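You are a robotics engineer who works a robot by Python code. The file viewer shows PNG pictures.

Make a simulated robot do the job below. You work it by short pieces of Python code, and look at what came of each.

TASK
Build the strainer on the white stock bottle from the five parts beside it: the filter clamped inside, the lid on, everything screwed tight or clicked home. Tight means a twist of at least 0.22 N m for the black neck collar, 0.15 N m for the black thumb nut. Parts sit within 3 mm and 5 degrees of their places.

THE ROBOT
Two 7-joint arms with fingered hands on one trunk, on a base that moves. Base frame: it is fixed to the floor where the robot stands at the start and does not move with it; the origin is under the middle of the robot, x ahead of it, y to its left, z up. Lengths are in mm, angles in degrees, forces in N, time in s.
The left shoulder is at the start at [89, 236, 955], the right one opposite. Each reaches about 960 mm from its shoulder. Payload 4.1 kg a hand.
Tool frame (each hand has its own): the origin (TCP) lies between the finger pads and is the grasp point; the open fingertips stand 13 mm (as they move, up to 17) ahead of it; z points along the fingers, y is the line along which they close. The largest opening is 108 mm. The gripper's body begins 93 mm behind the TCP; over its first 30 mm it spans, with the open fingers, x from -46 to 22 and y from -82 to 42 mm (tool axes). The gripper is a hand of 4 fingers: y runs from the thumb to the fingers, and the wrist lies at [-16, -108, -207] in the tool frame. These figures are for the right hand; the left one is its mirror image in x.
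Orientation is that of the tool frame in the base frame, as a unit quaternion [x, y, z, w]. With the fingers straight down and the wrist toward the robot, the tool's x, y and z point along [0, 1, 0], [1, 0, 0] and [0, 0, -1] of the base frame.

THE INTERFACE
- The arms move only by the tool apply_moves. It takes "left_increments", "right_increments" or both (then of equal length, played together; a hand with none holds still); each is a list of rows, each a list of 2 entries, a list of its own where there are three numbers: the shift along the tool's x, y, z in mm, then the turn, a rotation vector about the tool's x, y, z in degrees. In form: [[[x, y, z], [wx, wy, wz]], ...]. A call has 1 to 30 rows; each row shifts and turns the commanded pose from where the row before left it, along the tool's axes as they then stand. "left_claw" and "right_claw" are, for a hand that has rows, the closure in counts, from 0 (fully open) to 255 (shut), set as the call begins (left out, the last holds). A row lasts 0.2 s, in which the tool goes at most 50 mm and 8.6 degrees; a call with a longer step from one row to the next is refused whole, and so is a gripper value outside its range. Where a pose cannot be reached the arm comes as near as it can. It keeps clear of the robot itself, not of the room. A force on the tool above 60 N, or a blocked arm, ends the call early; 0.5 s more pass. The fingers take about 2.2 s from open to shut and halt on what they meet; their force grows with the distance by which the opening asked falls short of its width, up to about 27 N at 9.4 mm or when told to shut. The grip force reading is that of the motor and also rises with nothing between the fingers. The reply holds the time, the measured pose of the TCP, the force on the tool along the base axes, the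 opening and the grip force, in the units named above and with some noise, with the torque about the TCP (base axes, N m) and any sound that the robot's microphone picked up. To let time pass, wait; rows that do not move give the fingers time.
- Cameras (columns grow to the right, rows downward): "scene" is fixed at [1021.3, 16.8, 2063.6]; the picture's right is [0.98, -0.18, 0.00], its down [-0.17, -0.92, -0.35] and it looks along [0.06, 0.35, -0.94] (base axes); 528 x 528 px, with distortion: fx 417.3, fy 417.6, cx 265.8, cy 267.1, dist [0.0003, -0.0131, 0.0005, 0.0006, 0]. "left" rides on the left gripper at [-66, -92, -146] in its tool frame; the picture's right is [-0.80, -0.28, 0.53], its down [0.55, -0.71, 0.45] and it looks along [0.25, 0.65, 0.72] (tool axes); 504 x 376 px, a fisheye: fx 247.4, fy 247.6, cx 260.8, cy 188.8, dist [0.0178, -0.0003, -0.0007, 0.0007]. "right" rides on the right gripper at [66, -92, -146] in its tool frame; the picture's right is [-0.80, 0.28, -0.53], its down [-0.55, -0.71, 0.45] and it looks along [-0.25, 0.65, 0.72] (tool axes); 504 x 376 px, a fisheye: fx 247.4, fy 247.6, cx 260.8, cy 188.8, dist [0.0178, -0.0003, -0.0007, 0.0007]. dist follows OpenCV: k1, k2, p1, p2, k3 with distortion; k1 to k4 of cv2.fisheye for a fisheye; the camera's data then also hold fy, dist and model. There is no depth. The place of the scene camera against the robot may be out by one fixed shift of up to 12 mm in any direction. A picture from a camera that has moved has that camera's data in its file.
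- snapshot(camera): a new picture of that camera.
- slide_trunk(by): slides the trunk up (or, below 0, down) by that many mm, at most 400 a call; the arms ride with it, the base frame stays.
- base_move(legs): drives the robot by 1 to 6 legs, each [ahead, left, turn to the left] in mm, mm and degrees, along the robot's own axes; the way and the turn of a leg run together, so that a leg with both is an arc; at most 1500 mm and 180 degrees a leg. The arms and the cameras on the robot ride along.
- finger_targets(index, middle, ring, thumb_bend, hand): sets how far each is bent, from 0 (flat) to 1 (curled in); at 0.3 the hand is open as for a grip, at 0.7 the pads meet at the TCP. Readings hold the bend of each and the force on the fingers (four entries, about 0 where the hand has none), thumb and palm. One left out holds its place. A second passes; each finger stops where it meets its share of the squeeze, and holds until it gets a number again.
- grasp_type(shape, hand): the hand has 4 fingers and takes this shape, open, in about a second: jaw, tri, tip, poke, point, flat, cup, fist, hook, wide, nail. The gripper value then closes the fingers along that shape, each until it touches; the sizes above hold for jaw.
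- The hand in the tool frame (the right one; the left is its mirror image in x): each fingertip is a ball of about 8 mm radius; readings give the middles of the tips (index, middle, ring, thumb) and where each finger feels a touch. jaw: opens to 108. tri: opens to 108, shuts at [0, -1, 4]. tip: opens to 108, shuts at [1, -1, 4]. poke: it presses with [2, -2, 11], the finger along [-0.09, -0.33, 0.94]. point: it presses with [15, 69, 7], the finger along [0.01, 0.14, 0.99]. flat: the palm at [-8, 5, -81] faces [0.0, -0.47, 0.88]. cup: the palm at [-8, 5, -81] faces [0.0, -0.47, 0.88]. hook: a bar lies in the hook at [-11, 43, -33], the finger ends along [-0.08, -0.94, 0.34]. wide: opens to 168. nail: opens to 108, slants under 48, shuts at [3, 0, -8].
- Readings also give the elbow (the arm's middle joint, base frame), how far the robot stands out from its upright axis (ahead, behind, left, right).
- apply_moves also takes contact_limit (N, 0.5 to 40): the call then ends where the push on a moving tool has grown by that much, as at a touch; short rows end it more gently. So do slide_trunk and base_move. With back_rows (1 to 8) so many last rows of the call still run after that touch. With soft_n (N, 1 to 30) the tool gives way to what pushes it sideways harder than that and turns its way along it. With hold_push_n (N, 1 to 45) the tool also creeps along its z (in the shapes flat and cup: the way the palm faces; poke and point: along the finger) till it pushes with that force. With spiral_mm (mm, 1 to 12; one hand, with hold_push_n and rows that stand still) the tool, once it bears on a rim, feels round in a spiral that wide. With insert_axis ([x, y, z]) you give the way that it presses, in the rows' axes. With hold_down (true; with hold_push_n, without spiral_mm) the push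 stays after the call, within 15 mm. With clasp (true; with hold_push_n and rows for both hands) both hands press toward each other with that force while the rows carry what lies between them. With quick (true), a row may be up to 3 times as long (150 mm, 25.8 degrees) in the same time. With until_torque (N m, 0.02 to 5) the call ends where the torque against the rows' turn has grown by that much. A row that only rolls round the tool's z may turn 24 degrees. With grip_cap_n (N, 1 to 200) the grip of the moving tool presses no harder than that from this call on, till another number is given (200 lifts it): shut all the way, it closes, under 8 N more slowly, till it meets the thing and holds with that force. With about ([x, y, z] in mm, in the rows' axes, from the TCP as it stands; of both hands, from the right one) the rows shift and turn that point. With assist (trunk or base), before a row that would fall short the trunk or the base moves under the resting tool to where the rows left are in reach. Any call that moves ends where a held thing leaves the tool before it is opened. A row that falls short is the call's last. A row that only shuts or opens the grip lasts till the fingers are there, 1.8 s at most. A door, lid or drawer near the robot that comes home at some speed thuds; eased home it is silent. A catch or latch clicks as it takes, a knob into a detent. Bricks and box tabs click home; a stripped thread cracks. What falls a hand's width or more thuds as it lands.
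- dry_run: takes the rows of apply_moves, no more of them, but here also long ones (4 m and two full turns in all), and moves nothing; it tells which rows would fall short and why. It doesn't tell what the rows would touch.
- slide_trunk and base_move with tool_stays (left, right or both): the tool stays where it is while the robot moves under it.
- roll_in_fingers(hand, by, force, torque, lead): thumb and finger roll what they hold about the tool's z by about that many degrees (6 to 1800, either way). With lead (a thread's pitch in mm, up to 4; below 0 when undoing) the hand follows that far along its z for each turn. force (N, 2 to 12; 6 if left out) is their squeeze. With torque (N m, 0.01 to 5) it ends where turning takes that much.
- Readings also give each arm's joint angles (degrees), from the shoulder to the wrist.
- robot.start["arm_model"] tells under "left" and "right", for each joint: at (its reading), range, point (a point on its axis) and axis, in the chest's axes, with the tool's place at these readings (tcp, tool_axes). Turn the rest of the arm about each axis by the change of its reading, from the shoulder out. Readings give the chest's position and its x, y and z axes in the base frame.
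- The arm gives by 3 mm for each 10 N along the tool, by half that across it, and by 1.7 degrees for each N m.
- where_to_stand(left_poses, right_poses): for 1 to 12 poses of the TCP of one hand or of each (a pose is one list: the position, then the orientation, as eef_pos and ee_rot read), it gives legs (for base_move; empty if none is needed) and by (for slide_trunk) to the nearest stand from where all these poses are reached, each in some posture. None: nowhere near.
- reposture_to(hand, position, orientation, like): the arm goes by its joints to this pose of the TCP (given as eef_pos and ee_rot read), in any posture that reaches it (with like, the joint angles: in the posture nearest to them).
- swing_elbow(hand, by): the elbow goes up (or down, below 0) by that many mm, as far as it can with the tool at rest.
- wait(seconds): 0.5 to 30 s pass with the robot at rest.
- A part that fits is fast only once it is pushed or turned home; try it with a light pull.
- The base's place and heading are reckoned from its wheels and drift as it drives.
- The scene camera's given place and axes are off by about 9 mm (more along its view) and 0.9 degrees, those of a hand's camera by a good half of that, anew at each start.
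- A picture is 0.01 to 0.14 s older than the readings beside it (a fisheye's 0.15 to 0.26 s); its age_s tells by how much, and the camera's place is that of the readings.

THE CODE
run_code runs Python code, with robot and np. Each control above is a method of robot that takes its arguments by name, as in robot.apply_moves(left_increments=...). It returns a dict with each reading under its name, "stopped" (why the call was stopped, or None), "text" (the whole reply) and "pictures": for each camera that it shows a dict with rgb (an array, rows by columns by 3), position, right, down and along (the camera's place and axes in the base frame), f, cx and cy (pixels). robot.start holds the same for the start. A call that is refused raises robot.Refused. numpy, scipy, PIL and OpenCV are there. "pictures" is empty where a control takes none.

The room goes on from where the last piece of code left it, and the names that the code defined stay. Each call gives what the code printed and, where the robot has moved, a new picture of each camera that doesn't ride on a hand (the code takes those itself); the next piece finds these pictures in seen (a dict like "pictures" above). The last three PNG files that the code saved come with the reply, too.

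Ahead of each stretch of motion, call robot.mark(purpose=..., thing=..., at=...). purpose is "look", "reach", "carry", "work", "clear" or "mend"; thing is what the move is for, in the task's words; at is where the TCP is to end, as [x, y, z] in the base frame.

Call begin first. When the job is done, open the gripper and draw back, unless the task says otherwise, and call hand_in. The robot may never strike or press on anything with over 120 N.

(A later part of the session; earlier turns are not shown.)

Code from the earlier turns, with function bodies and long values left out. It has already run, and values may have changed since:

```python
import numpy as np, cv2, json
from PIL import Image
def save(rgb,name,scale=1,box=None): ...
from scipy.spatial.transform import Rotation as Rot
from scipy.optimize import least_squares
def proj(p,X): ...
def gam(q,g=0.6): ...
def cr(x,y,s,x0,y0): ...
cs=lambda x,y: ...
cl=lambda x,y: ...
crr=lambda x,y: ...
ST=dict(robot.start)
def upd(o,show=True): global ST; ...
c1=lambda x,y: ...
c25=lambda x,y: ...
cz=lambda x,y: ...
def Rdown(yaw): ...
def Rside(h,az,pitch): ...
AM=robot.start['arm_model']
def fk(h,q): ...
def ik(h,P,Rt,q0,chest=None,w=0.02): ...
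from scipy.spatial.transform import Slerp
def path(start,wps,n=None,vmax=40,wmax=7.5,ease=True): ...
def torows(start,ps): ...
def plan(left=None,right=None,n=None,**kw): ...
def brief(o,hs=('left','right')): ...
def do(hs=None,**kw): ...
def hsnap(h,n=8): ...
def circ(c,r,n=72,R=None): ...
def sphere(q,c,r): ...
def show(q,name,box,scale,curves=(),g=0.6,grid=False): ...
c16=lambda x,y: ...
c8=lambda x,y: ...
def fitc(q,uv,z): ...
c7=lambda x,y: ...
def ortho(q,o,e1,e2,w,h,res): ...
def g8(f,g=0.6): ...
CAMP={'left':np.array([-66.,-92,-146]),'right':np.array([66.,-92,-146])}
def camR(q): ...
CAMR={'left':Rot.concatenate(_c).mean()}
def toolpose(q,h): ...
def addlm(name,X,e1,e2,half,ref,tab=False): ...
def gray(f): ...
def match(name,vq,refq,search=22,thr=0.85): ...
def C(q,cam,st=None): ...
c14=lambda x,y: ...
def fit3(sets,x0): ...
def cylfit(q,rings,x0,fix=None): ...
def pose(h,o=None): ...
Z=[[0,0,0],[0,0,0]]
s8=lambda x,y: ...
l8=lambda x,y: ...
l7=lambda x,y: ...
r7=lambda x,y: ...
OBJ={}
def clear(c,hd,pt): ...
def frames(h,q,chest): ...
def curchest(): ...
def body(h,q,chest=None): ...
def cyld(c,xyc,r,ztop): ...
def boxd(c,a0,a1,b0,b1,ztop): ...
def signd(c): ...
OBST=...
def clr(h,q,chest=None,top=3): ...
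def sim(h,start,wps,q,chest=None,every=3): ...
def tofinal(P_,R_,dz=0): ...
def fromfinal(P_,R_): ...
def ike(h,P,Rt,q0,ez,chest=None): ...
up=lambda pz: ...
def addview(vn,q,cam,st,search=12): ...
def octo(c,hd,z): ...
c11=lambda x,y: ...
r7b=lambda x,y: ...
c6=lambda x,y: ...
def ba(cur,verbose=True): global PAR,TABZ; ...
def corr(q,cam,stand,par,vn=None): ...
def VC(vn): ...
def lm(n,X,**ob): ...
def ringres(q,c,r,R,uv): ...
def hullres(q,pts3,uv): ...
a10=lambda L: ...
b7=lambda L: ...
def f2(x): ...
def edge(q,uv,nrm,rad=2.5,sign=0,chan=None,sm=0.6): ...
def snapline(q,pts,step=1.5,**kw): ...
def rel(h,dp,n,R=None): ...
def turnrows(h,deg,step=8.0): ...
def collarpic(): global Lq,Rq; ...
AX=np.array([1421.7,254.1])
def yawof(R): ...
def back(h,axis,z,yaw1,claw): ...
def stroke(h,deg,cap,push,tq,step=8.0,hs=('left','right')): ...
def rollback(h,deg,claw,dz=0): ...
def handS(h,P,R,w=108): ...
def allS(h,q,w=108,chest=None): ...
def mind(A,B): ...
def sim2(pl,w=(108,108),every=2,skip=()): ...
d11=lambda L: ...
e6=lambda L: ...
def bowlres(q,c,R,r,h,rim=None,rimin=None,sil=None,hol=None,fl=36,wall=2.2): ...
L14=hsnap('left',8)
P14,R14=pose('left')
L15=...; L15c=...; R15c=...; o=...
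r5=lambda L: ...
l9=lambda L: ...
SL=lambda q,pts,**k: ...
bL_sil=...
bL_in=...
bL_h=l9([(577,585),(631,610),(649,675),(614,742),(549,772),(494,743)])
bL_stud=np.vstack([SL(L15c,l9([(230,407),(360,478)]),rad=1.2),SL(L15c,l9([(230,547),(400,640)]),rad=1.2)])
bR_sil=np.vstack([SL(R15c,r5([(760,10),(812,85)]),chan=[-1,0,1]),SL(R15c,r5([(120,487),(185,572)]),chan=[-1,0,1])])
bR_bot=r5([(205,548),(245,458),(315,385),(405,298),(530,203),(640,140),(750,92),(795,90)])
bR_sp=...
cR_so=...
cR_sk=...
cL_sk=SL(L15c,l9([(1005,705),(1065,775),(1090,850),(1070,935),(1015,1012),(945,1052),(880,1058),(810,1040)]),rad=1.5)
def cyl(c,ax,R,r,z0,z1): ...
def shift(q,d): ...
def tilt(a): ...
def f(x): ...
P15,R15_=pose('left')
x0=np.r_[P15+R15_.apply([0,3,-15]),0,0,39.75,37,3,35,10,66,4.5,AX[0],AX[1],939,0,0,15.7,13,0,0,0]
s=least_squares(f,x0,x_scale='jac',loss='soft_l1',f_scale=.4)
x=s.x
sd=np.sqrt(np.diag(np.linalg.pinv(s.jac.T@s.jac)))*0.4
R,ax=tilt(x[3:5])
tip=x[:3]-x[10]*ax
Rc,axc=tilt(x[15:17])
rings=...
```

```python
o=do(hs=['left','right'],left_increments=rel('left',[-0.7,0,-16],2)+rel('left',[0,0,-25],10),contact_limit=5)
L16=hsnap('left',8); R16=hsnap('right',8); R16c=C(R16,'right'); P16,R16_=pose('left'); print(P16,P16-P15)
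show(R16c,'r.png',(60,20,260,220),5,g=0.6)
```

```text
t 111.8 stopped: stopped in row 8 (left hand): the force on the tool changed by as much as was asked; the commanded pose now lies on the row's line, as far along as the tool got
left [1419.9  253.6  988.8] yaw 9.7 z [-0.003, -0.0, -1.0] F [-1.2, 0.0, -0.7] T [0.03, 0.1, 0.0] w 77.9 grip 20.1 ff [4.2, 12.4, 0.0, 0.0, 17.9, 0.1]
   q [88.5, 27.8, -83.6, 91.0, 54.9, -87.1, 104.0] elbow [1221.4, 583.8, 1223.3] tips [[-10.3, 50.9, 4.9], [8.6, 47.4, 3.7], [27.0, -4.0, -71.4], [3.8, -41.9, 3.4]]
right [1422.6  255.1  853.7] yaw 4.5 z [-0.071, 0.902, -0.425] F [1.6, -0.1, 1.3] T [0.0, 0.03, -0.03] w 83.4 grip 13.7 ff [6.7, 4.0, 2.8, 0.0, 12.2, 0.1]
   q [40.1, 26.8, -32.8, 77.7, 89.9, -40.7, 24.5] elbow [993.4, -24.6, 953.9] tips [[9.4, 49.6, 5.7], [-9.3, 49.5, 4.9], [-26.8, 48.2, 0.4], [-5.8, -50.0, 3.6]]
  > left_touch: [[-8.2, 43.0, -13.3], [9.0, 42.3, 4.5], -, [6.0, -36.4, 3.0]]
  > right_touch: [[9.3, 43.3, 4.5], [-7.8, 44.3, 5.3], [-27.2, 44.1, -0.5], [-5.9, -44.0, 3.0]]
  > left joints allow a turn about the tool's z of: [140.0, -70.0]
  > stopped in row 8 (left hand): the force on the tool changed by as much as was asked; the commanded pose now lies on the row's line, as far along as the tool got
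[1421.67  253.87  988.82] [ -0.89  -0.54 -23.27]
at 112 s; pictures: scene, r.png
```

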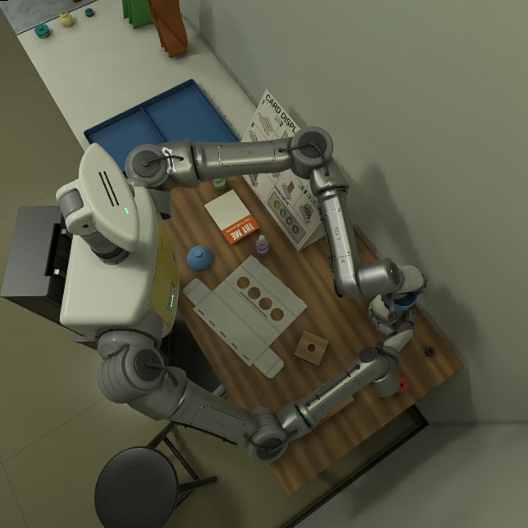

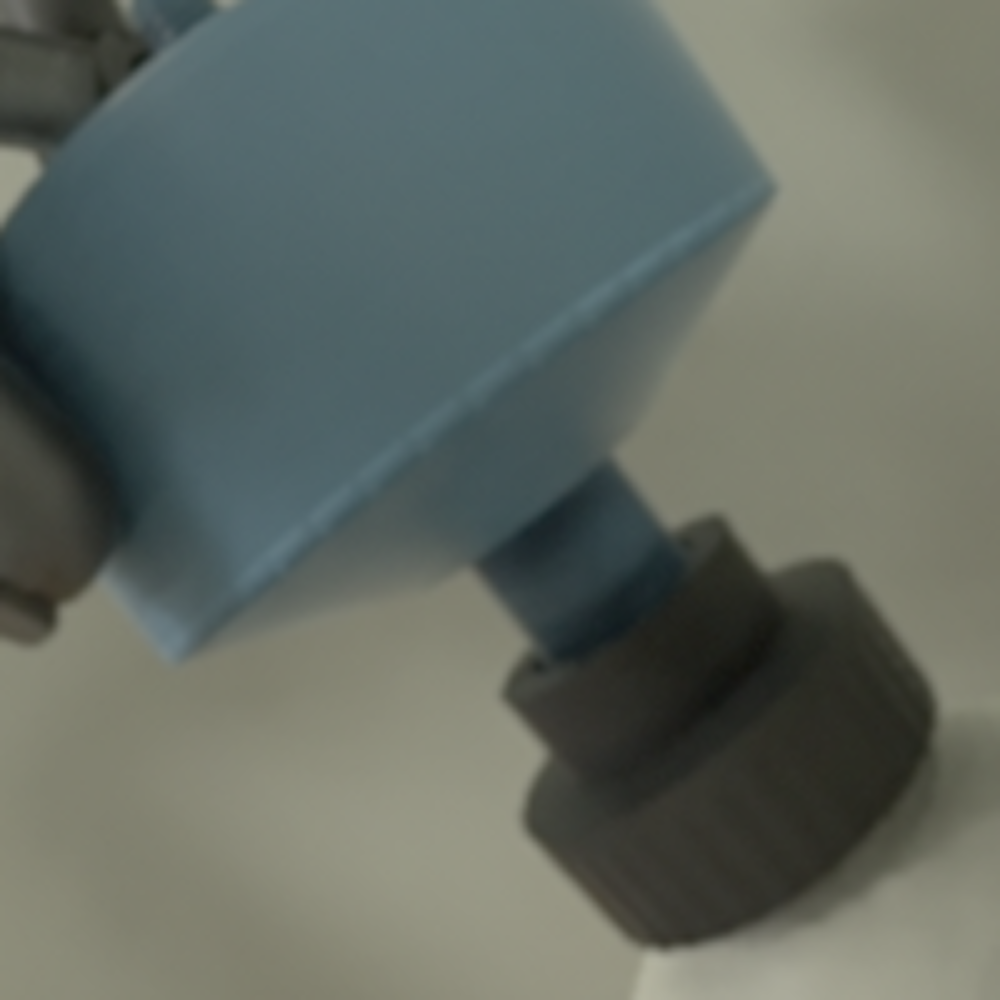

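```python
robot.mark(purpose='work',thing='blue strainer bowl',at=[float(P16[0]),float(P16[1]),972.])
o=do(hs=['left','right'],left_increments=rel('left',[-0.5,0,-1.5],1)+rel('left',[0,0,-18],10),contact_limit=9)
R17=hsnap('right',8); R17c=C(R17,'right'); P17,R17_=pose('left'); print(P17,P17-P15)
show(R17c,'r.png',(60,20,260,220),5,g=0.6)
```

```text
t 114.5 stopped: None
left [1421.1  253.4  973.8] yaw 9.8 z [0.003, 0.0, -1.0] F [-2.7, 0.7, 6.0] T [0.03, -0.04, -0.06] w 78.2 grip 20.0 ff [4.9, 11.7, 0.0, 0.0, 19.0, 0.0]
   q [87.1, 27.3, -84.3, 90.6, 53.2, -86.3, 104.6] elbow [1219.8, 582.9, 1212.1] tips [[-10.3, 50.9, 4.9], [8.6, 47.4, 3.7], [27.0, -4.0, -71.4], [3.8, -41.9, 3.4]]
right [1422.3  255.   853.7] yaw 4.6 z [-0.073, 0.902, -0.426] F [2.5, -0.6, -0.5] T [0.01, 0.06, 0.04] w 83.4 grip 14.0 ff [7.6, 4.5, 2.6, 0.1, 12.0, 0.0]
   q [40.2, 26.7, -32.8, 77.4, 90.0, -40.8, 24.3] elbow [992.9, -22.8, 954.8] tips [[9.4, 49.6, 5.7], [-9.3, 49.6, 3.6], [-27.1, 49.4, 0.0], [-5.5, -49.1, 2.6]]
  > left_touch: [[-7.8, 42.1, -15.6], [8.7, 42.1, 3.9], -, [5.5, -35.7, 2.8]]
  > right_touch: [[9.3, 43.8, 4.7], [-9.3, 44.2, 3.7], [-26.5, 44.2, 1.2], [-6.3, -43.1, 3.5]]
  > left joints allow a turn about the tool's z of: [140.0, -70.0]
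  > heard: snap
[1420.92  252.33  973.15] [ -1.64  -2.08 -38.93]
at 115 s; pictures: scene, r.png
```

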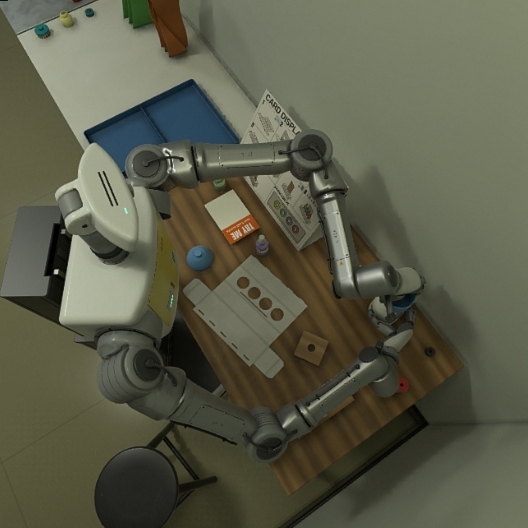

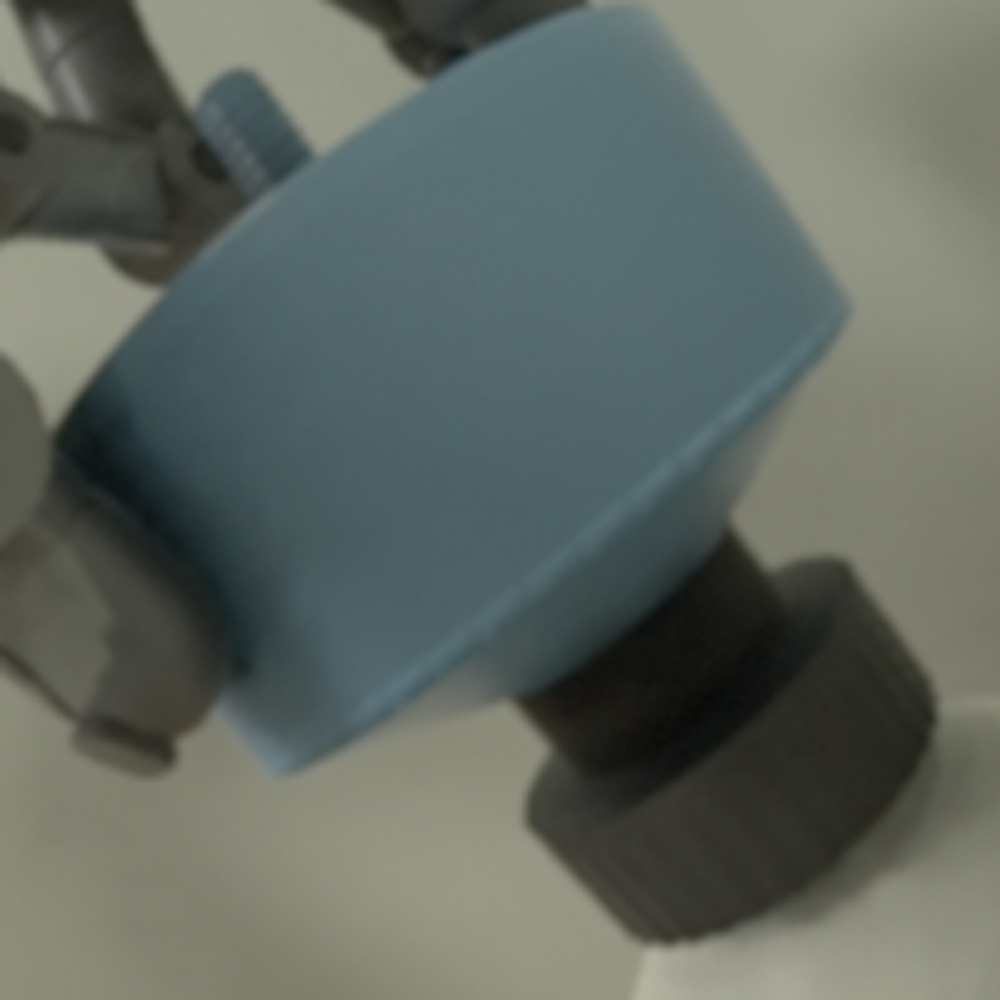

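```python
o=do(hs=['left','right'],left_increments=rel('left',[-0.4,0,4.6],5)+[Z,Z],contact_limit=11)
R18=hsnap('right',8); R18c=C(R18,'right'); P18,R18_=pose('left'); print(P18,P18-P17)
show(R18c,'r.png',(60,20,260,220),5,g=0.6)
```

```text
t 116.4 stopped: None
left [1420.9  253.4  974.1] yaw 9.8 z [0.001, 0.002, -1.0] F [-1.1, -0.1, 1.5] T [0.05, -0.05, -0.01] w 78.6 grip 19.8 ff [4.9, 12.3, 0.1, 0.1, 18.1, 0.0]
   q [87.1, 27.3, -84.1, 90.7, 53.3, -86.5, 104.5] elbow [1221.5, 585.7, 1213.6] tips [[-8.8, 51.8, 5.7], [9.0, 47.2, 5.4], [27.0, -4.0, -71.4], [3.8, -41.9, 3.4]]
right [1422.6  255.   853.7] yaw 4.4 z [-0.071, 0.904, -0.422] F [1.4, -0.4, -0.3] T [-0.02, 0.08, 0.03] w 82.5 grip 14.0 ff [7.3, 4.2, 2.6, 0.0, 12.6, 0.0]
   q [40.1, 26.8, -32.8, 77.6, 89.9, -40.8, 24.5] elbow [992.9, -22.8, 954.8] tips [[9.4, 49.6, 5.7], [-9.3, 49.6, 3.6], [-27.1, 49.4, 0.0], [-6.2, -49.2, 2.2]]
  > left_mean force: [-1.68, 0.13, 0.47]
  > left_touch: [[-7.9, 41.7, -13.9], [9.0, 41.9, 4.0], -, [4.4, -35.4, 2.7]]
  > right_mean force: [1.76, -0.05, 0.9]
  > right_touch: [[9.9, 44.3, 4.9], [-9.1, 43.5, 4.1], [-27.5, 44.5, 0.0], [-6.6, -43.7, 3.0]]
  > left joints allow a turn about the tool's z of: [140.0, -70.0]
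[1420.46  253.51  974.07] [-0.46  1.19  0.92]
at 116 s; pictures: scene, r.png
```

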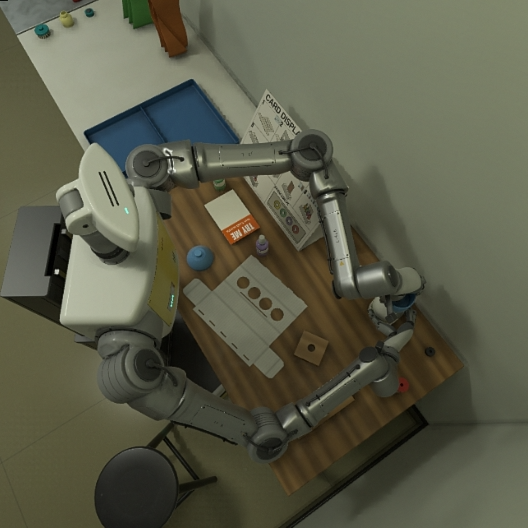

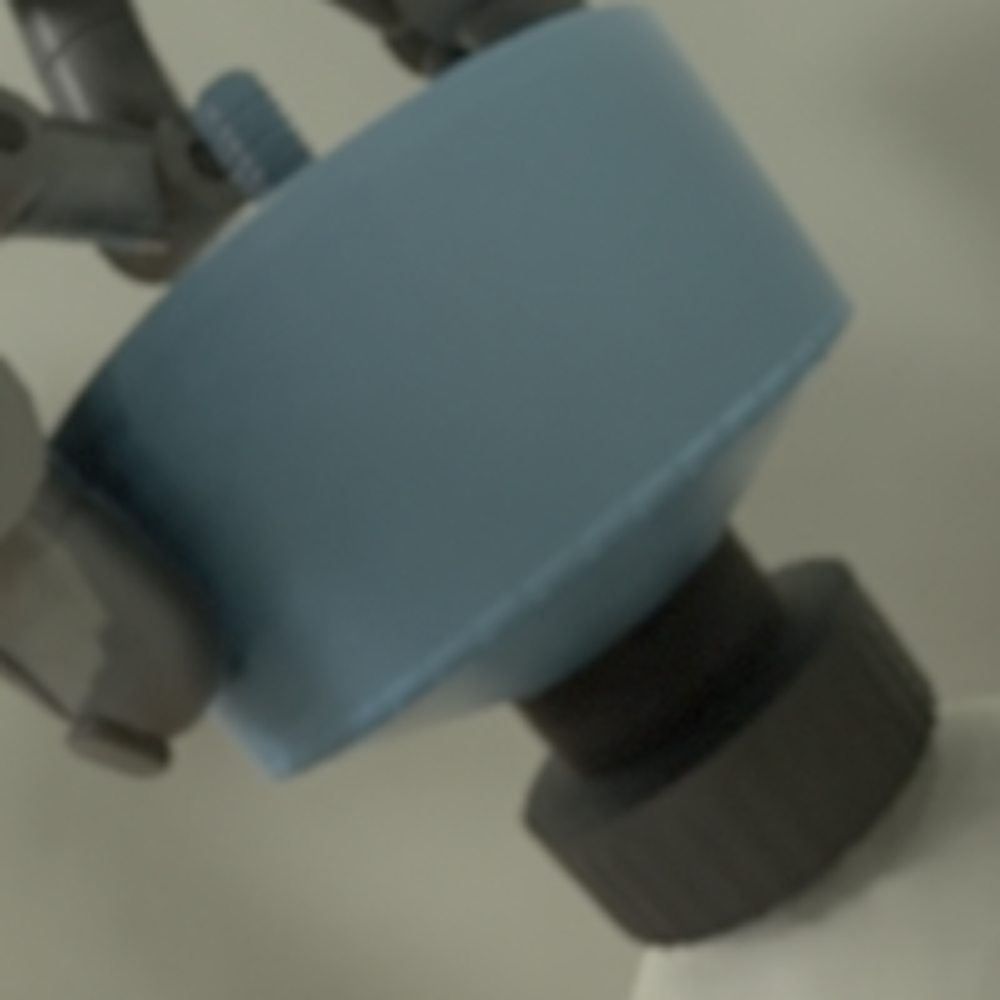

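```python
o=do(hs=['left','right'],left_increments=rel('left',[-0.4,0,3.2],4)+[Z,Z],contact_limit=5)
R19=hsnap('right',8); R19c=C(R19,'right'); P19,R19_=pose('left'); print(P19,P19-P17)
show(R19c,'r.png',(60,20,260,220),5,g=0.6)
```

```text
t 118.1 stopped: None
left [1420.7  252.6  975. ] yaw 9.8 z [0.001, 0.002, -1.0] F [-1.8, -0.4, -5.7] T [-0.05, -0.03, -0.03] w 78.8 grip 20.4 ff [4.2, 12.0, 0.1, 0.1, 17.4, 0.1]
   q [87.2, 27.5, -83.9, 90.8, 53.4, -86.6, 104.4] elbow [1220.5, 582.9, 1212.8] tips [[-9.5, 52.0, 5.7], [9.0, 47.2, 5.4], [27.0, -4.0, -71.4], [3.8, -41.9, 3.4]]
right [1422.2  255.6  855.7] yaw 4.4 z [-0.071, 0.905, -0.42] F [1.2, 0.6, 4.0] T [0.02, 0.16, 0.02] w 83.7 grip 14.2 ff [6.9, 4.2, 2.4, 0.1, 12.4, 0.0]
   q [40.2, 26.9, -32.9, 77.8, 89.8, -40.8, 24.8] elbow [992.9, -22.8, 954.8] tips [[9.4, 49.6, 5.7], [-9.3, 49.6, 3.6], [-27.1, 49.4, 0.0], [-5.9, -49.4, 2.7]]
  > left_mean force: [-0.81, 0.01, -5.11]
  > left_touch: [[-8.3, 41.2, -13.5], [9.4, 41.7, 5.0], -, [4.9, -35.6, 3.6]]
  > right_mean force: [1.21, 0.19, 3.67]
  > right_touch: [[8.2, 44.5, 5.3], [-8.5, 43.9, 4.4], [-26.8, 44.1, -0.2], [-6.0, -44.1, 3.0]]
  > left joints allow a turn about the tool's z of: [140.0, -70.0]
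[1421.24  253.52  975.79] [0.32 1.19 2.63]
at 118 s; pictures: scene, r.png
```

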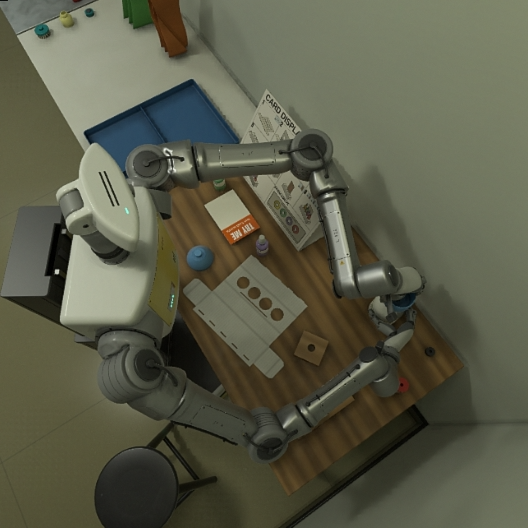

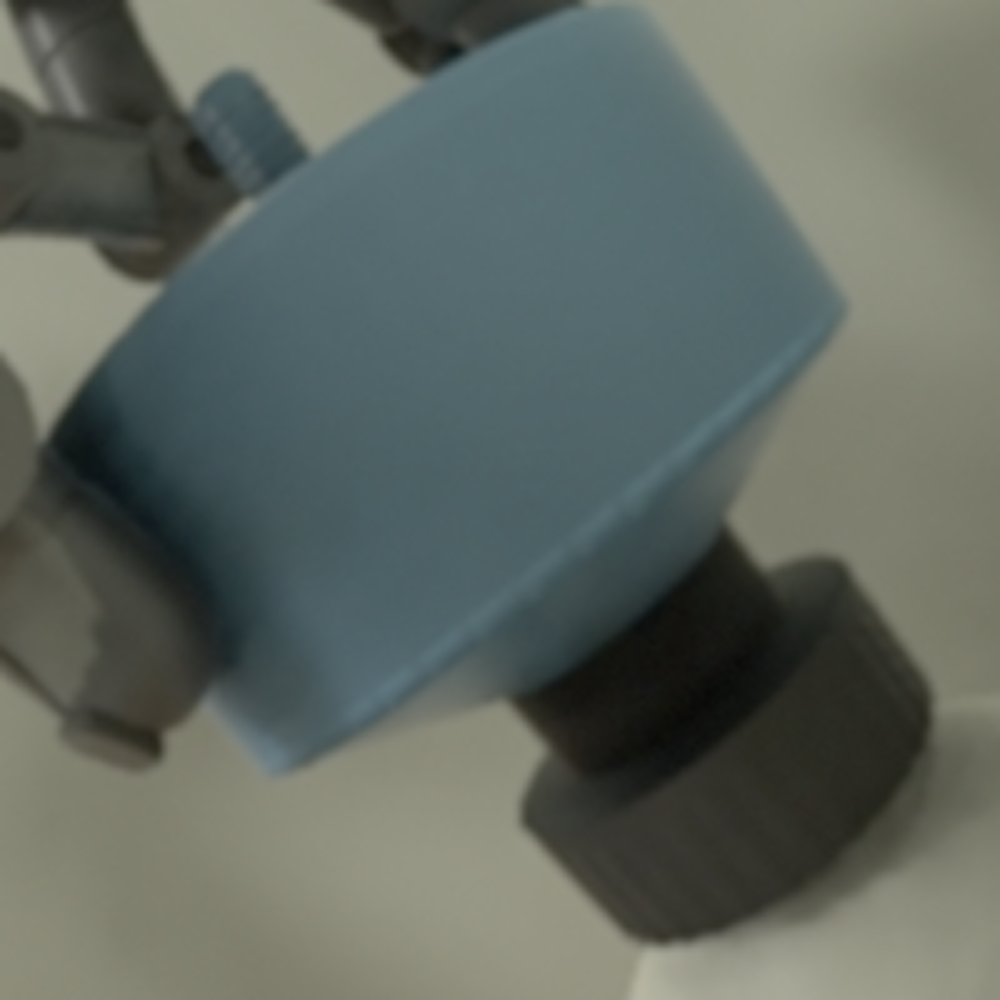

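```python
AX=np.array([1423.5,253.5])
OBST['bowl']=lambda c:cyld(c,OBJ['bowl'],50,829)
def bowld(c):
    dh=np.linalg.norm(c[:2]-AX)
    d1=np.hypot(max(dh-39.5,0),max(c[2]-989,948-c[2],0)); d2=np.hypot(max(dh-4.5,0),max(c[2]-1012,948-c[2],0)); return min(d1,d2)
OBST['strainer']=bowld
RgL=Rside('left',-48,15); zL=RgL.apply([0,0,1]); GL=np.array([AX[0],AX[1],972.]); preL=GL-75*zL
PL,RLc=pose('left'); PR,RRc=pose('right'); zR=RRc.apply([0,0,1])
mid=Slerp([0,1],Rot.concatenate([RLc,RgL]))
Fl=OBJ['filter']
wL=[([PL[0],PL[1],1022],mid(0.05)),([1392,290,1035],mid(0.55)),(preL,RgL)]
midR=Slerp([0,1],Rot.concatenate([RRc,Rdown(15)]))
wR=[(PR-75*zR,midR(0.04)),([1418,105,925],midR(0.5)),([Fl[0],Fl[1],930],Rdown(15))]
pl=plan(left=wL,right=wR,vmax=32); st=sim2(pl); print(robot.dry_run(**pl)['text'])
q,e,pts=ik('left',GL,RgL,st['left'][2]); print(q,e,pts[3],clr('left',q))
for yaw in (70,30,-20,-70):
    qr,e,_=ik('right',[AX[0],AX[1],1005],Rdown(yaw),st['right'][2]); print(yaw,np.round(qr),round(e),mind(allS('left',q,80),allS('right',qr,45)),clr('right',qr,None,2))
```

```text
0 LR 93 | l [1421  254  994] q[ 88  29 -83  91  54 -87 104] elbz 1219 [('strainer', 11), ('wall', 52)] | r [1426  243  860] q[ 41  27 -32  76  91 -42  23] elbz 957 [('bottle', 5), ('table', 23)]
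2 LR 127 | l [1420  255 1026] q[ 87  32 -80  97  51 -87 112] elbz 1223 [('strainer', 30), ('wall', 53)] | r [1429  195  882] q[ 42  31 -30  76  94 -46  21] elbz 975 [('bottle', 28), ('table', 46)]
4 LR 144 | l [1410  268 1032] q[ 82  37 -78 107  40 -86 125] elbz 1199 [('strainer', 35), ('wall', 60)] | r [1427  157  902] q[ 45  37 -32  80  89 -50  24] elbz 1004 [('bottle', 53), ('strainer', 66)]
6 LR 166 | l [1397  284 1035] q[ 75  41 -76 115  28 -86 138] elbz 1166 [('strainer', 41), ('sign', 55)] | r [1421  124  920] q[ 48  42 -36  85  82 -53  26] elbz 1033 [('bottle', 78), ('strainer', 79)]
8 LR 181 | l [1389  294 1033] q[ 68  42 -76 119  14 -86 149] elbz 1126 [('sign', 40), ('strainer', 45)] | r [1416   93  926] q[ 50  46 -39  88  75 -57  27] elbz 1055 [('filter', 81), ('table', 101)]
10 LR 185 | l [1382  301 1020] q[ 61  41 -76 119  -2 -86 160] elbz 1079 [('sign', 31), ('strainer', 42)] | r [1410   64  929] q[ 51  49 -43  92  67 -60  26] elbz 1071 [('filter', 78), ('table', 109)]
12 LR 188 | l [1376  306  998] q[ 53  38 -77 115 -18 -85 172] elbz 1026 [('sign', 29), ('strainer', 42)] | r [1404   37  930] q[ 53  51 -46  95  59 -63  26] elbz 1083 [('filter', 82), ('rack', 107)]
13 LR 188 | l [1375  307  991] q[ 48  36 -74 113 -23 -83 172] elbz 998 [('sign', 30), ('strainer', 42)] | r [1403   31  930] q[ 53  51 -47  96  57 -64  26] elbz 1085 [('filter', 82), ('rack', 106)]
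every row is in reach
left fingertips at the last pose, as now bent (base frame): [[1418.0, 335.0, 1001.0], [1411.0, 337.0, 983.0], [1321.0, 360.0, 986.0], [1344.0, 277.0, 989.0]]
right fingertips at the last pose, as now bent (base frame): [[1446.0, 52.0, 926.0], [1451.0, 34.0, 927.0], [1456.0, 17.0, 931.0], [1355.0, 12.0, 928.0]]
[ 50.09  27.07 -71.41  97.64 -23.36 -75.94 172.  ] 0.0034442837025482997 [1147.47  662.43  986.9 ] [('sign', 37), ('purple', 55), ('yellow', 65)]
70 [ 70.  29. -43.  77.  85. -77. -26.] 0 3 [('strainer', 100), ('wall', 115)]
30 [ 68.  34. -52.  94.  59. -72.  28.] 0 8 [('strainer', 100), ('wall', 142)]
-20 [ 68.  23. -54.  92.  34. -99.  76.] 0 17 [('strainer', 100), ('wall', 133)]
-70 [  84.   17.  -70.   74.   54. -115.  126.] 0 20 [('wall', 31), ('strainer', 100)]
at 118 s; pictures: scene
```

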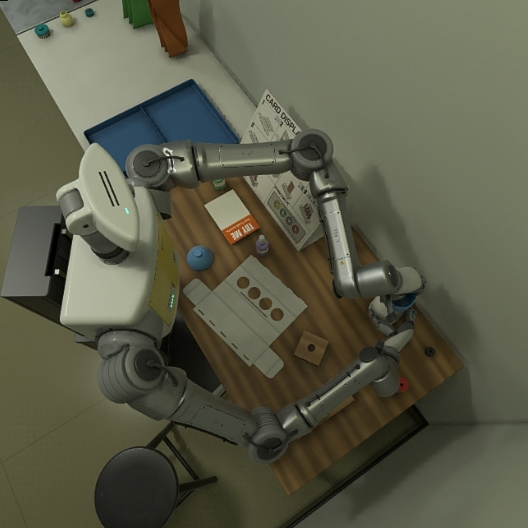

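```python
def allS(h,q,w=108,chest=None,pose_=None):
    chest=chest or curchest(); F,tcp,Rt=frames(h,q,chest); d=Rt@np.zeros(3) if pose_ is None else pose_[0]-tcp
    return body(h,q,chest)+handS(h,tcp+d,Rot.from_matrix(Rt),w)
qr0=st['right'][2]
QR={yaw:ik('right',[AX[0],AX[1],1008],Rdown(yaw),qr0)[0] for yaw in (70,30,-20,-50)}
for az in (-45,-60,-75,-90):
  for pt in (10,20):
    Rs=Rside('left',az,pt)
    for ez in (1120,1200):
        q,e,pts=ike('left',[AX[0],AX[1],968],Rs,[70,30,-80,100,20,-70,130],ez)
        print(az,pt,ez,np.round(q).astype(int),round(e),np.round(pts[3]).astype(int),[c for c in clr('left',q,None,5) if c[0] not in('strainer','bottle')][:2],[mind(allS('left',q,80),allS('right',v,45)) for v in QR.values()])
```

```text
-45 10 1120 [ 46  23 -67  94 -31 -75 172] 4 [1126  648  956] [('purple', 23), ('sign', 39)] [9, 12, 22, 30]
-45 10 1200 [ 46  24 -68  95 -30 -76 172] 6 [1130  649  961] [('purple', 27), ('sign', 39)] [8, 11, 21, 29]
-45 20 1120 [ 56  28 -76  99 -14 -83 172] 2 [1168  653 1018] [('sign', 38), ('yellow', 77)] [10, 11, 21, 12]
-45 20 1200 [ 57  28 -77 100 -13 -84 172] 4 [1171  653 1022] [('sign', 37), ('yellow', 78)] [9, 10, 20, 11]
-60 10 1120 [ 45  31 -66  97 -29 -56 172] 4 [1128  698  972] [('sign', 31), ('yellow', 39)] [8, 11, 16, 29]
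-60 10 1200 [ 46  31 -67  97 -28 -56 172] 6 [1132  699  977] [('sign', 31), ('yellow', 41)] [7, 11, 16, 28]
-60 20 1120 [ 57  36 -78 101 -14 -64 172] 2 [1171  703 1043] [('sign', 30), ('yellow', 58)] [7, 9, 17, 16]
-60 20 1200 [ 58  37 -79 102 -13 -64 172] 4 [1173  704 1048] [('sign', 30), ('yellow', 60)] [7, 9, 17, 15]
-75 10 1120 [ 44  36 -64  94 -28 -33 172] 4 [1128  730  987] [('sign', 26), ('yellow', 29)] [6, 12, 13, 22]
-75 10 1200 [ 46  37 -65  94 -27 -34 172] 6 [1132  732  993] [('sign', 27), ('yellow', 31)] [6, 11, 12, 22]
-75 20 1120 [ 57  42 -78  99 -16 -41 172] 2 [1168  738 1063] [('sign', 30), ('yellow', 50)] [4, 12, 14, 21]
-75 20 1200 [ 58  42 -79  99 -15 -41 172] 4 [1171  738 1069] [('sign', 30), ('yellow', 52)] [3, 12, 13, 21]
-90 10 1120 [ 45  38 -61  86 -28  -9 172] 4 [1131  739  996] [('sign', -18), ('red', -3)] [7, 9, 12, 17]
-90 10 1200 [ 46  39 -62  87 -27 -10 172] 6 [1135  741 1003] [('sign', -17), ('red', -1)] [7, 8, 12, 17]
-90 20 1120 [ 57  44 -76  91 -20 -17 172] 2 [1166  751 1070] [('sign', -5), ('red', 21)] [6, 10, 13, 17]
-90 20 1200 [ 58  45 -77  91 -19 -17 172] 4 [1169  751 1077] [('sign', -3), ('red', 24)] [6, 9, 12, 17]
at 118 s; pictures: none, as the robot has not moved
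```

```python
for az in (-35,-50,-65):
  for pt in (10,20):
    Rs=Rside('left',az,pt)
    for ez,q0 in ((1150,[70,30,-90,100,160,70,20]),(1230,[90,30,-100,100,-150,70,30]),(1320,[110,30,-110,100,-120,70,40]),(1000,[50,30,-70,100,150,70,0])):
        q,e,pts=ike('left',[AX[0],AX[1],968],Rs,q0,ez)
        print(az,pt,ez,np.round(q).astype(int),round(e),np.round(pts[3]).astype(int),[c for c in clr('left',q,None,5) if c[0] not in('strainer','bottle')][:2],[mind(allS('left',q,80),allS('right',v,45)) for v in QR.values()])
```

```text
-35 10 1150 [ 63  25 -70  99 164  96  -6] 2 [1190  616 1056] [('sign', 49), ('yellow', 76)] [12, 12, 27, 28]
-35 10 1230 [  94   19 -108   93 -163   95   31] 0 [1213  516 1230] [('yellow', 77), ('bowl', 117)] [12, 12, 27, 28]
-35 10 1320 [ 117   -6 -144   86 -132   73   63] 0 [1118  353 1306] [('yellow', 77), ('bowl', 125)] [12, 12, 23, 16]
-35 10 1000 [ 54  22 -59 101 156  92 -18] 0 [1160  622 1000] [('sign', 45), ('purple', 50)] [12, 12, 27, 28]
-35 20 1150 [ 55  21 -55 101 164  95 -27] 3 [1166  616 1009] [('sign', 47), ('purple', 52)] [11, 13, 23, 15]
-35 20 1230 [  92   23 -100   94 -158   92   17] 0 [1218  544 1230] [('yellow', 91), ('sign', 128)] [12, 13, 8, 1]
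-35 20 1320 [ 112    9 -129   89 -137   76   41] 0 [1167  430 1320] [('yellow', 91), ('bowl', 153)] [12, 13, -2, -10]
-35 20 1000 [ 53  21 -53 101 164  94 -29] 0 [1161  616 1000] [('purple', 44), ('sign', 46)] [12, 13, 21, 13]
-50 10 1150 [ 61  33 -71 104 164  78  -6] 5 [1188  671 1064] [('sign', 36), ('yellow', 48)] [9, 13, 21, 34]
-50 10 1230 [ 106   15 -128   97 -164   81   50] 1 [1194  478 1294] [('yellow', 51), ('red', 135)] [9, 14, 21, 32]
-50 10 1320 [ 115    1 -144   95 -154   74   69] 0 [1145  390 1314] [('yellow', 51), ('red', 134)] [9, 13, 21, 32]
-50 10 1000 [ 50  29 -56 105 161  73 -21] 0 [1153  678 1000] [('sign', 33), ('yellow', 50)] [9, 13, 21, 33]
-50 20 1150 [ 45  24 -46 105 164  75 -39] 10 [1134  659  968] [('sign', 34), ('purple', 39)] [9, 10, 20, 23]
-50 20 1230 [  97   28 -109  100 -164   77   22] 1 [1218  567 1269] [('yellow', 69), ('wall', 135)] [10, 11, 21, 14]
-50 20 1320 [ 109   19 -126   98 -157   72   39] 0 [1193  493 1320] [('yellow', 68), ('red', 146)] [10, 11, 17, 11]
-50 20 1000 [ 39  19 -37 106 164  72 -50] 4 [1104  644  932] [('purple', 9), ('sign', 40)] [9, 10, 21, 17]
-65 10 1150 [ 71  40 -85 104 164  61   8] 6 [1204  697 1136] [('yellow', 24), ('sign', 44)] [10, 13, 16, 27]
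-65 10 1230 [ 116    3 -147   98 -164   72   72] 21 [1148  398 1320] [('yellow', 44), ('red', 122)] [8, 8, 14, 25]
-65 10 1320 [ 116    3 -147   98 -164   72   72] 21 [1148  398 1322] [('yellow', 45), ('red', 122)] [7, 8, 13, 25]
-65 10 1000 [ 51  37 -59 104 164  53 -17] 7 [1157  720 1026] [('yellow', 25), ('sign', 30)] [10, 13, 16, 27]
-65 20 1150 [ 68  41 -81 105 164  59  -1] 30 [1199  705 1122] [('yellow', 23), ('sign', 40)] [11, 13, 17, 28]
-65 20 1230 [ 119    5 -147  100 -164   62   65] 13 [1144  406 1348] [('yellow', 58), ('red', 127)] [6, 8, 15, 18]
-65 20 1320 [ 120    5 -147  100 -164   62   65] 12 [1143  407 1350] [('yellow', 59), ('red', 127)] [5, 7, 15, 16]
-65 20 1000 [ 51  35 -58 105 164  57 -25] 30 [1155  713 1018] [('yellow', 29), ('sign', 31)] [10, 11, 16, 27]
at 118 s; pictures: none, as the robot has not moved
```

```python
RgL=Rside('left',-35,19); zL=RgL.apply([0,0,1]); GL=np.array([AX[0],AX[1],966.]); preL=GL-68*zL
mid=Slerp([0,1],Rot.concatenate([RLc,RgL]))
wL=[([PL[0],PL[1],1020],mid(0.05)),([1392,275,1032],mid(0.55)),(preL,RgL)]
pl=plan(left=wL,right=wR,vmax=32); st=sim2(pl); print(robot.dry_run(**pl)['text'])
q,e,pts=ik('left',GL,RgL,st['left'][2]); print(q,e,pts[3],clr('left',q))
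for ez in (960,1000): 
    q2,e,pts=ike('left',GL,RgL,q,ez); print(np.round(q2),pts[3],clr('left',q2))
print([mind(allS('left',q,80),allS('right',v,45)) for v in QR.values()])
```

```text
0 LR 93 | l [1421  254  994] q[ 88  28 -83  91  54 -87 105] elbz 1219 [('strainer', 11), ('wall', 52)] | r [1426  243  860] q[ 41  27 -32  76  91 -42  23] elbz 957 [('bottle', 5), ('table', 23)]
2 LR 127 | l [1420  255 1024] q[ 87  32 -80  97  50 -88 114] elbz 1222 [('strainer', 29), ('wall', 55)] | r [1429  195  882] q[ 42  31 -30  76  94 -46  21] elbz 975 [('bottle', 28), ('table', 46)]
4 LR 134 | l [1410  262 1029] q[ 83  35 -79 106  40 -90 128] elbz 1200 [('strainer', 32), ('wall', 65)] | r [1427  157  902] q[ 45  37 -32  80  89 -50  24] elbz 1004 [('bottle', 53), ('strainer', 66)]
6 LR 149 | l [1397  271 1032] q[ 78  36 -79 112  29 -94 142] elbz 1171 [('strainer', 35), ('sign', 63)] | r [1421  124  920] q[ 48  42 -36  85  82 -53  26] elbz 1033 [('bottle', 78), ('strainer', 79)]
8 LR 162 | l [1388  278 1030] q[ 73  36 -79 116  17 -98 155] elbz 1138 [('strainer', 36), ('sign', 50)] | r [1416   93  926] q[ 50  46 -39  88  75 -57  27] elbz 1055 [('filter', 81), ('table', 101)]
10 LR 165 | l [1380  284 1017] q[  67   33  -82  115    4 -101  167] elbz 1097 [('strainer', 34), ('sign', 41)] | r [1410   64  929] q[ 51  49 -43  92  67 -60  26] elbz 1071 [('filter', 78), ('table', 109)]
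12 LR 169 | l [1373  289  994] q[  56   28  -78  111  -13 -103  172] elbz 1021 [('strainer', 34), ('sign', 37)] | r [1404   37  930] q[ 53  51 -46  95  59 -63  26] elbz 1083 [('filter', 82), ('rack', 107)]
13 LR 170 | l [1371  290  988] q[  53   26  -76  109  -18 -103  172] elbz 996 [('strainer', 36), ('sign', 40)] | r [1403   31  930] q[ 53  51 -47  96  57 -64  26] elbz 1085 [('filter', 82), ('rack', 106)]
every row is in reach
left fingertips at the last pose, as now bent (base frame): [[1407.0, 327.0, 997.0], [1399.0, 327.0, 979.0], [1306.0, 330.0, 987.0], [1347.0, 254.0, 985.0]]
right fingertips at the last pose, as now bent (base frame): [[1446.0, 52.0, 926.0], [1451.0, 34.0, 927.0], [1456.0, 17.0, 931.0], [1355.0, 12.0, 928.0]]
[ 53.32  20.31 -72.77  93.78 -18.77 -92.74 172.  ] 0.003457181776952682 [1153.76  612.26  989.29] [('purple', 40), ('sign', 50), ('strainer', 66)]
[ 48.  17. -66.  93. -24. -90. 166.] [1131.92  604.23  960.  ] [('purple', 12), ('sign', 51), ('strainer', 66)]
[ 53.  20. -73.  94. -19. -93. 172.] [1154.08  612.34  989.77] [('purple', 41), ('sign', 50), ('strainer', 66)]
[14, 15, 24, 17]
at 118 s; pictures: scene
```

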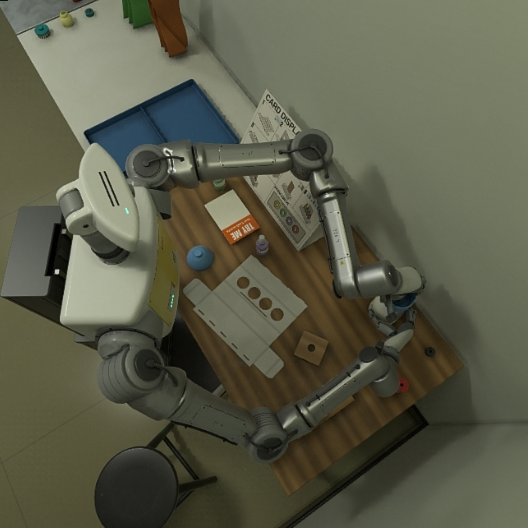

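```python
RgL=Rside('left',-33,10); zL=RgL.apply([0,0,1]); GL=np.array([AX[0],AX[1],967.])
qG,e,pts=ike('left',GL,RgL,[100,12,-118,92,-155,90,40],1265); print(np.round(qG),e,pts[3],clr('left',qG),[mind(allS('left',qG,80),allS('right',v,45)) for v in QR.values()])
endL=GL-105*zL+[0,0,70]
qE=sim('left',(GL,RgL),[(GL-70*zL,RgL),(endL,RgL)],qG,None,2)
startL=(np.array([1355,290,1075.]),Rdown(0))
qS=sim('left',pose('left'),[([PL[0],PL[1],1025],RLc),startL],np.array(ST['left_joint angles']),None,2)
for t in np.linspace(0,1,11):
    q=qS+(qE-qS)*t; F,tcp,Rt=frames('left',q,curchest()); S=allS('left',q)
    d={k:round(min(f(c)-r for c,r in S)) for k,f in OBST.items()}
    print(round(t,1),np.round(tcp),np.round(q),sorted(d.items(),key=lambda kv:kv[1])[:2],mind(S,allS('right',st['right'][2])))
```

```text
[ 102.   12. -119.   89. -151.   91.   42.] 1.8878071262272763e-05 [1193.33  462.21 1265.  ] [('strainer', 69), ('yellow', 80), ('bottle', 91)] [13, 13, 23, 16]
[1408  264  968] [ 103   13 -120   93 -151   93   43] e0 elb [1194  465 1270] [('yellow', 84), ('strainer', 86), ('bottle', 106)]
[1362  293  982] [ 105   15 -120  104 -149  101   48] e0 elb [1194  474 1289] [('yellow', 113), ('strainer', 138), ('bowl', 149)]
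[1339  308 1036] [ 111   19 -117  113 -145  103   48] e0 elb [1186  489 1339] [('yellow', 160), ('purple', 170), ('strainer', 172)]
[1337  310 1055] [ 113   21 -116  115 -144  103   47] e0 elb [1182  495 1356] [('yellow', 175), ('strainer', 181), ('purple', 182)]
[1421  254  995] [ 88  28 -83  91  55 -87 103] e0 elb [1223  582 1222] [('strainer', 92), ('sign', 111), ('wall', 135)]
[1407  261 1051] [ 92  32 -80  96  59 -89  99] e0 elb [1221  601 1254] [('wall', 127), ('sign', 132), ('strainer', 150)]
[1355  290 1075] [ 92  40 -77 111  60 -91 101] e0 elb [1217  648 1271] [('wall', 113), ('sign', 139), ('strainer', 198)]
0.0 [1355.  290. 1075.] [ 92.  40. -77. 111.  60. -91. 101.] [('strainer', 54), ('wall', 98)] 150
0.1 [1359.  194. 1125.] [ 94.  38. -81. 112.  40. -72.  95.] [('wall', 118), ('strainer', 127)] 116
0.2 [1307.  111. 1171.] [ 96.  36. -85. 112.  19. -52.  90.] [('wall', 123), ('sign', 159)] 51
0.3 [1213.   61. 1183.] [ 98.  34. -89. 112.  -1. -33.  85.] [('wall', 129), ('sign', 170)] 38
0.4 [1110.   55. 1147.] [101.  32. -93. 113. -21. -13.  79.] [('wall', 135), ('sign', 181)] 68
0.5 [1039.   95. 1071.] [103.  30. -97. 113. -42.   6.  74.] [('wall', 142), ('sign', 193)] 80
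0.6 [1031.  164.  984.] [ 105.   28. -101.  113.  -62.   25.   69.] [('table', 141), ('wall', 150)] 180
0.7 [1086.  238.  923.] [ 107.   26. -105.  114.  -83.   45.   63.] [('table', 67), ('bowl', 97)] 195
0.8 [1183.  293.  913.] [ 109.   24. -109.  114. -103.   64.   58.] [('table', 51), ('bowl', 90)] 198
0.9 [1279.  315.  963.] [ 111.   22. -113.  115. -124.   84.   53.] [('yellow', 36), ('table', 106)] 184
1.0 [1337.  310. 1055.] [ 113.   21. -116.  115. -144.  103.   47.] [('strainer', 80), ('yellow', 104)] 156
at 118 s; pictures: none, as the robot has not moved
```

```python
def ikq7(h,P,Rt,q0,q7):
    c,Rc=curchest(); Pl=Rc.T@(np.array(P)-c); Rl=Rc.T@Rt.as_matrix(); rg=np.array(AM[h]['range']); q0=np.clip(q0,rg[:,0]+.01,rg[:,1]-.01)
    def f(q):
        p,R,pts=fk(h,q); return np.r_[p-Pl,np.degrees(Rot.from_matrix(R@Rl.T).as_rotvec())*3,0.3*(q[6]-q7)]
    s=least_squares(f,q0,bounds=(rg[:,0],rg[:,1])); return s.x,float(np.linalg.norm(s.fun[:6])),fk(h,s.x)[2]@Rc.T+c
QR={yaw:ik('right',[AX[0],AX[1],1008],Rdown(yaw),qr0)[0] for yaw in (75,55,35,10,-20,-50)}
def hand_clear(h,q,w,skip=('strainer','bottle')):
    S=allS(h,q,w); d={k:round(min(f(c)-r for c,r in S)) for k,f in OBST.items() if k not in skip}; return sorted(d.items(),key=lambda kv:kv[1])[:3]
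for z,w,azs,pts_ in ((967,80,(-30,-50,-70),(30,38,46)),(858,90,(10,0,-10),(35,45))):
  for az in azs:
    for pt in pts_:
        q,e,pts=ikq7('left',[AX[0],AX[1],z],Rside('left',az,pt),[60,25,-75,95,-5,-85,152],152)
        print(z,az,pt,np.round(q).astype(int),round(e),np.round(pts[3]).astype(int),hand_clear('left',q,w),[mind(allS('left',q,w),allS('right',v,45)) for v in QR.values()])
```

```text
967 -30 30 [ 48  10 -58  90 -20 -98 152] 0 [1122  562  953] [('purple', -33), ('yellow', 59), ('sign', 66)] [11, 9, 12, 16, 18, 10]
967 -30 38 [  54   13  -61   92   -7 -105  152] 0 [1150  563  989] [('purple', 4), ('yellow', 64), ('sign', 66)] [9, -1, 10, 11, -9, -18]
967 -30 46 [  60   15  -64   91    5 -109  152] 0 [1171  560 1024] [('purple', 41), ('yellow', 70), ('sign', 71)] [-5, -6, 3, -15, -30, -39]
967 -50 30 [ 51  25 -65 101  -9 -81 152] 0 [1151  651  989] [('sign', 38), ('yellow', 57), ('purple', 68)] [8, 11, 9, 14, 11, 3]
967 -50 38 [ 58  28 -70 102   3 -86 152] 0 [1178  648 1035] [('sign', 39), ('yellow', 70), ('wall', 71)] [6, 9, -1, 4, 8, -1]
967 -50 46 [ 66  29 -75 103  15 -89 152] 0 [1199  639 1083] [('sign', 44), ('wall', 70), ('yellow', 82)] [0, -5, -6, 0, -20, -28]
967 -70 30 [ 56  38 -72 103  -1 -56 152] 0 [1168  718 1047] [('sign', 29), ('wall', 60), ('yellow', 62)] [3, 8, 11, 9, 9, 7]
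967 -70 38 [ 65  41 -81 105   9 -60 152] 0 [1193  710 1104] [('sign', 36), ('wall', 60), ('yellow', 75)] [2, 6, 9, 1, 0, 0]
967 -70 46 [ 76  41 -89 106  19 -62 152] 0 [1210  692 1163] [('sign', 53), ('wall', 60), ('yellow', 88)] [-9, 0, -5, 0, -4, -18]
858 10 35 [  53  -23  -24   32  -49 -101  172] 4 [1043  368  987] [('table', 24), ('yellow', 37), ('rack', 40)] [71, 67, 69, 67, 70, 65]
858 10 45 [  58  -23  -21   30  -41 -103  166] 1 [1055  361 1008] [('table', 26), ('yellow', 38), ('rack', 69)] [50, 49, 52, 50, 53, 46]
858 0 35 [ 44 -23 -21  45 -61 -93 161] 0 [1016  387  947] [('table', 23), ('yellow', 31), ('bowl', 41)] [76, 70, 69, 68, 69, 71]
858 0 45 [ 48 -23 -19  44 -53 -98 153] 0 [1031  380  965] [('table', 25), ('yellow', 31), ('purple', 71)] [53, 49, 52, 51, 52, 51]
858 -10 35 [ 37 -18 -28  57 -57 -88 152] 0 [1007  422  915] [('table', 23), ('yellow', 27), ('purple', 32)] [81, 73, 69, 70, 69, 72]
858 -10 45 [  46   -9  -44   60  -29 -103  152] 0 [1066  450  941] [('purple', 9), ('table', 25), ('yellow', 28)] [57, 50, 50, 52, 51, 56]
at 118 s; pictures: none, as the robot has not moved
```

```python
waitL=(np.array([1262,388,985.]),Rdown(22))
wL=[([PL[0],PL[1],1022],RLc),([1350,320,1032],Rdown(16)),waitL]
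pl=plan(left=wL,right=wR,vmax=32); st=sim2(pl); print(robot.dry_run(**pl)['text'])
q=st['left'][2]
for zz in (1008,1060):
    print([mind(allS('left',q,100),allS('right',ik('right',[AX[0],AX[1],zz],Rdown(yaw),st['right'][2])[0],45)) for yaw in (75,50,20,0,-20,-40)])
def fakecam(h,P,R,ref):
    M=(R*CAMR[h]).as_matrix(); d=dict(ref); d.update(position=P+R.apply(CAMP[h]),right=M[:,0],down=M[:,1],along=M[:,2]); return d
fc=fakecam('left',*waitL,L15); print(fc['position'],proj(fc,[[AX[0],AX[1],z] for z in (955,1010,1030,1070)]))
```

```text
0 LR 89 | l [1421  254  990] q[ 88  28 -83  91  55 -87 103] elbz 1218 [('strainer', 11), ('wall', 51)] | r [1426  242  860] q[ 41  27 -32  76  91 -42  23] elbz 957 [('bottle', 6), ('table', 23)]
2 LR 120 | l [1420  255 1024] q[ 90  29 -81  91  57 -89 103] elbz 1237 [('strainer', 27), ('wall', 52)] | r [1429  191  884] q[ 42  32 -30  76  95 -47  21] elbz 977 [('bottle', 30), ('table', 48)]
4 LR 135 | l [1391  283 1030] q[ 90  33 -80 101  58 -94 109] elbz 1242 [('strainer', 27), ('wall', 69)] | r [1426  150  906] q[ 45  38 -33  81  88 -50  25] elbz 1010 [('bottle', 58), ('strainer', 67)]
6 LR 150 | l [1350  320 1032] q[ 89  39 -79 113  59 -99 116] elbz 1245 [('strainer', 43), ('wall', 94)] | r [1420  115  923] q[ 48  43 -36  86  80 -54  27] elbz 1039 [('bottle', 85), ('strainer', 85)]
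8 LR 166 | l [1318  346 1025] q[  87   42  -79  121   60 -103  122] elbz 1242 [('strainer', 69), ('yellow', 98)] | r [1414   82  927] q[ 50  47 -40  89  72 -58  27] elbz 1061 [('filter', 79), ('table', 104)]
10 LR 180 | l [1286  371 1005] q[  85   44  -80  128   59 -106  129] elbz 1230 [('yellow', 78), ('red', 95)] | r [1408   52  929] q[ 52  50 -44  93  64 -61  26] elbz 1077 [('filter', 79), ('rack', 110)]
12 LR 191 | l [1262  388  985] q[  82   45  -82  133   58 -108  134] elbz 1216 [('yellow', 65), ('red', 76)] | r [1403   31  930] q[ 53  51 -47  96  57 -64  26] elbz 1085 [('filter', 82), ('rack', 106)]
every row is in reach
left fingertips at the last pose, as now bent (base frame): [[1313.0, 398.0, 981.0], [1301.0, 414.0, 982.0], [1248.0, 411.0, 1058.0], [1221.0, 375.0, 984.0]]
right fingertips at the last pose, as now bent (base frame): [[1446.0, 51.0, 926.0], [1451.0, 34.0, 927.0], [1456.0, 17.0, 931.0], [1355.0, 12.0, 928.0]]
[127, 82, 45, 19, 4, -2]
[137, 101, 75, 50, 33, 24]
[1201.42  292.34 1131.  ] [[388.05  73.63]
 [375.09  29.9 ]
 [368.71  11.69]
 [352.62 -28.02]]
at 118 s; pictures: scene
```

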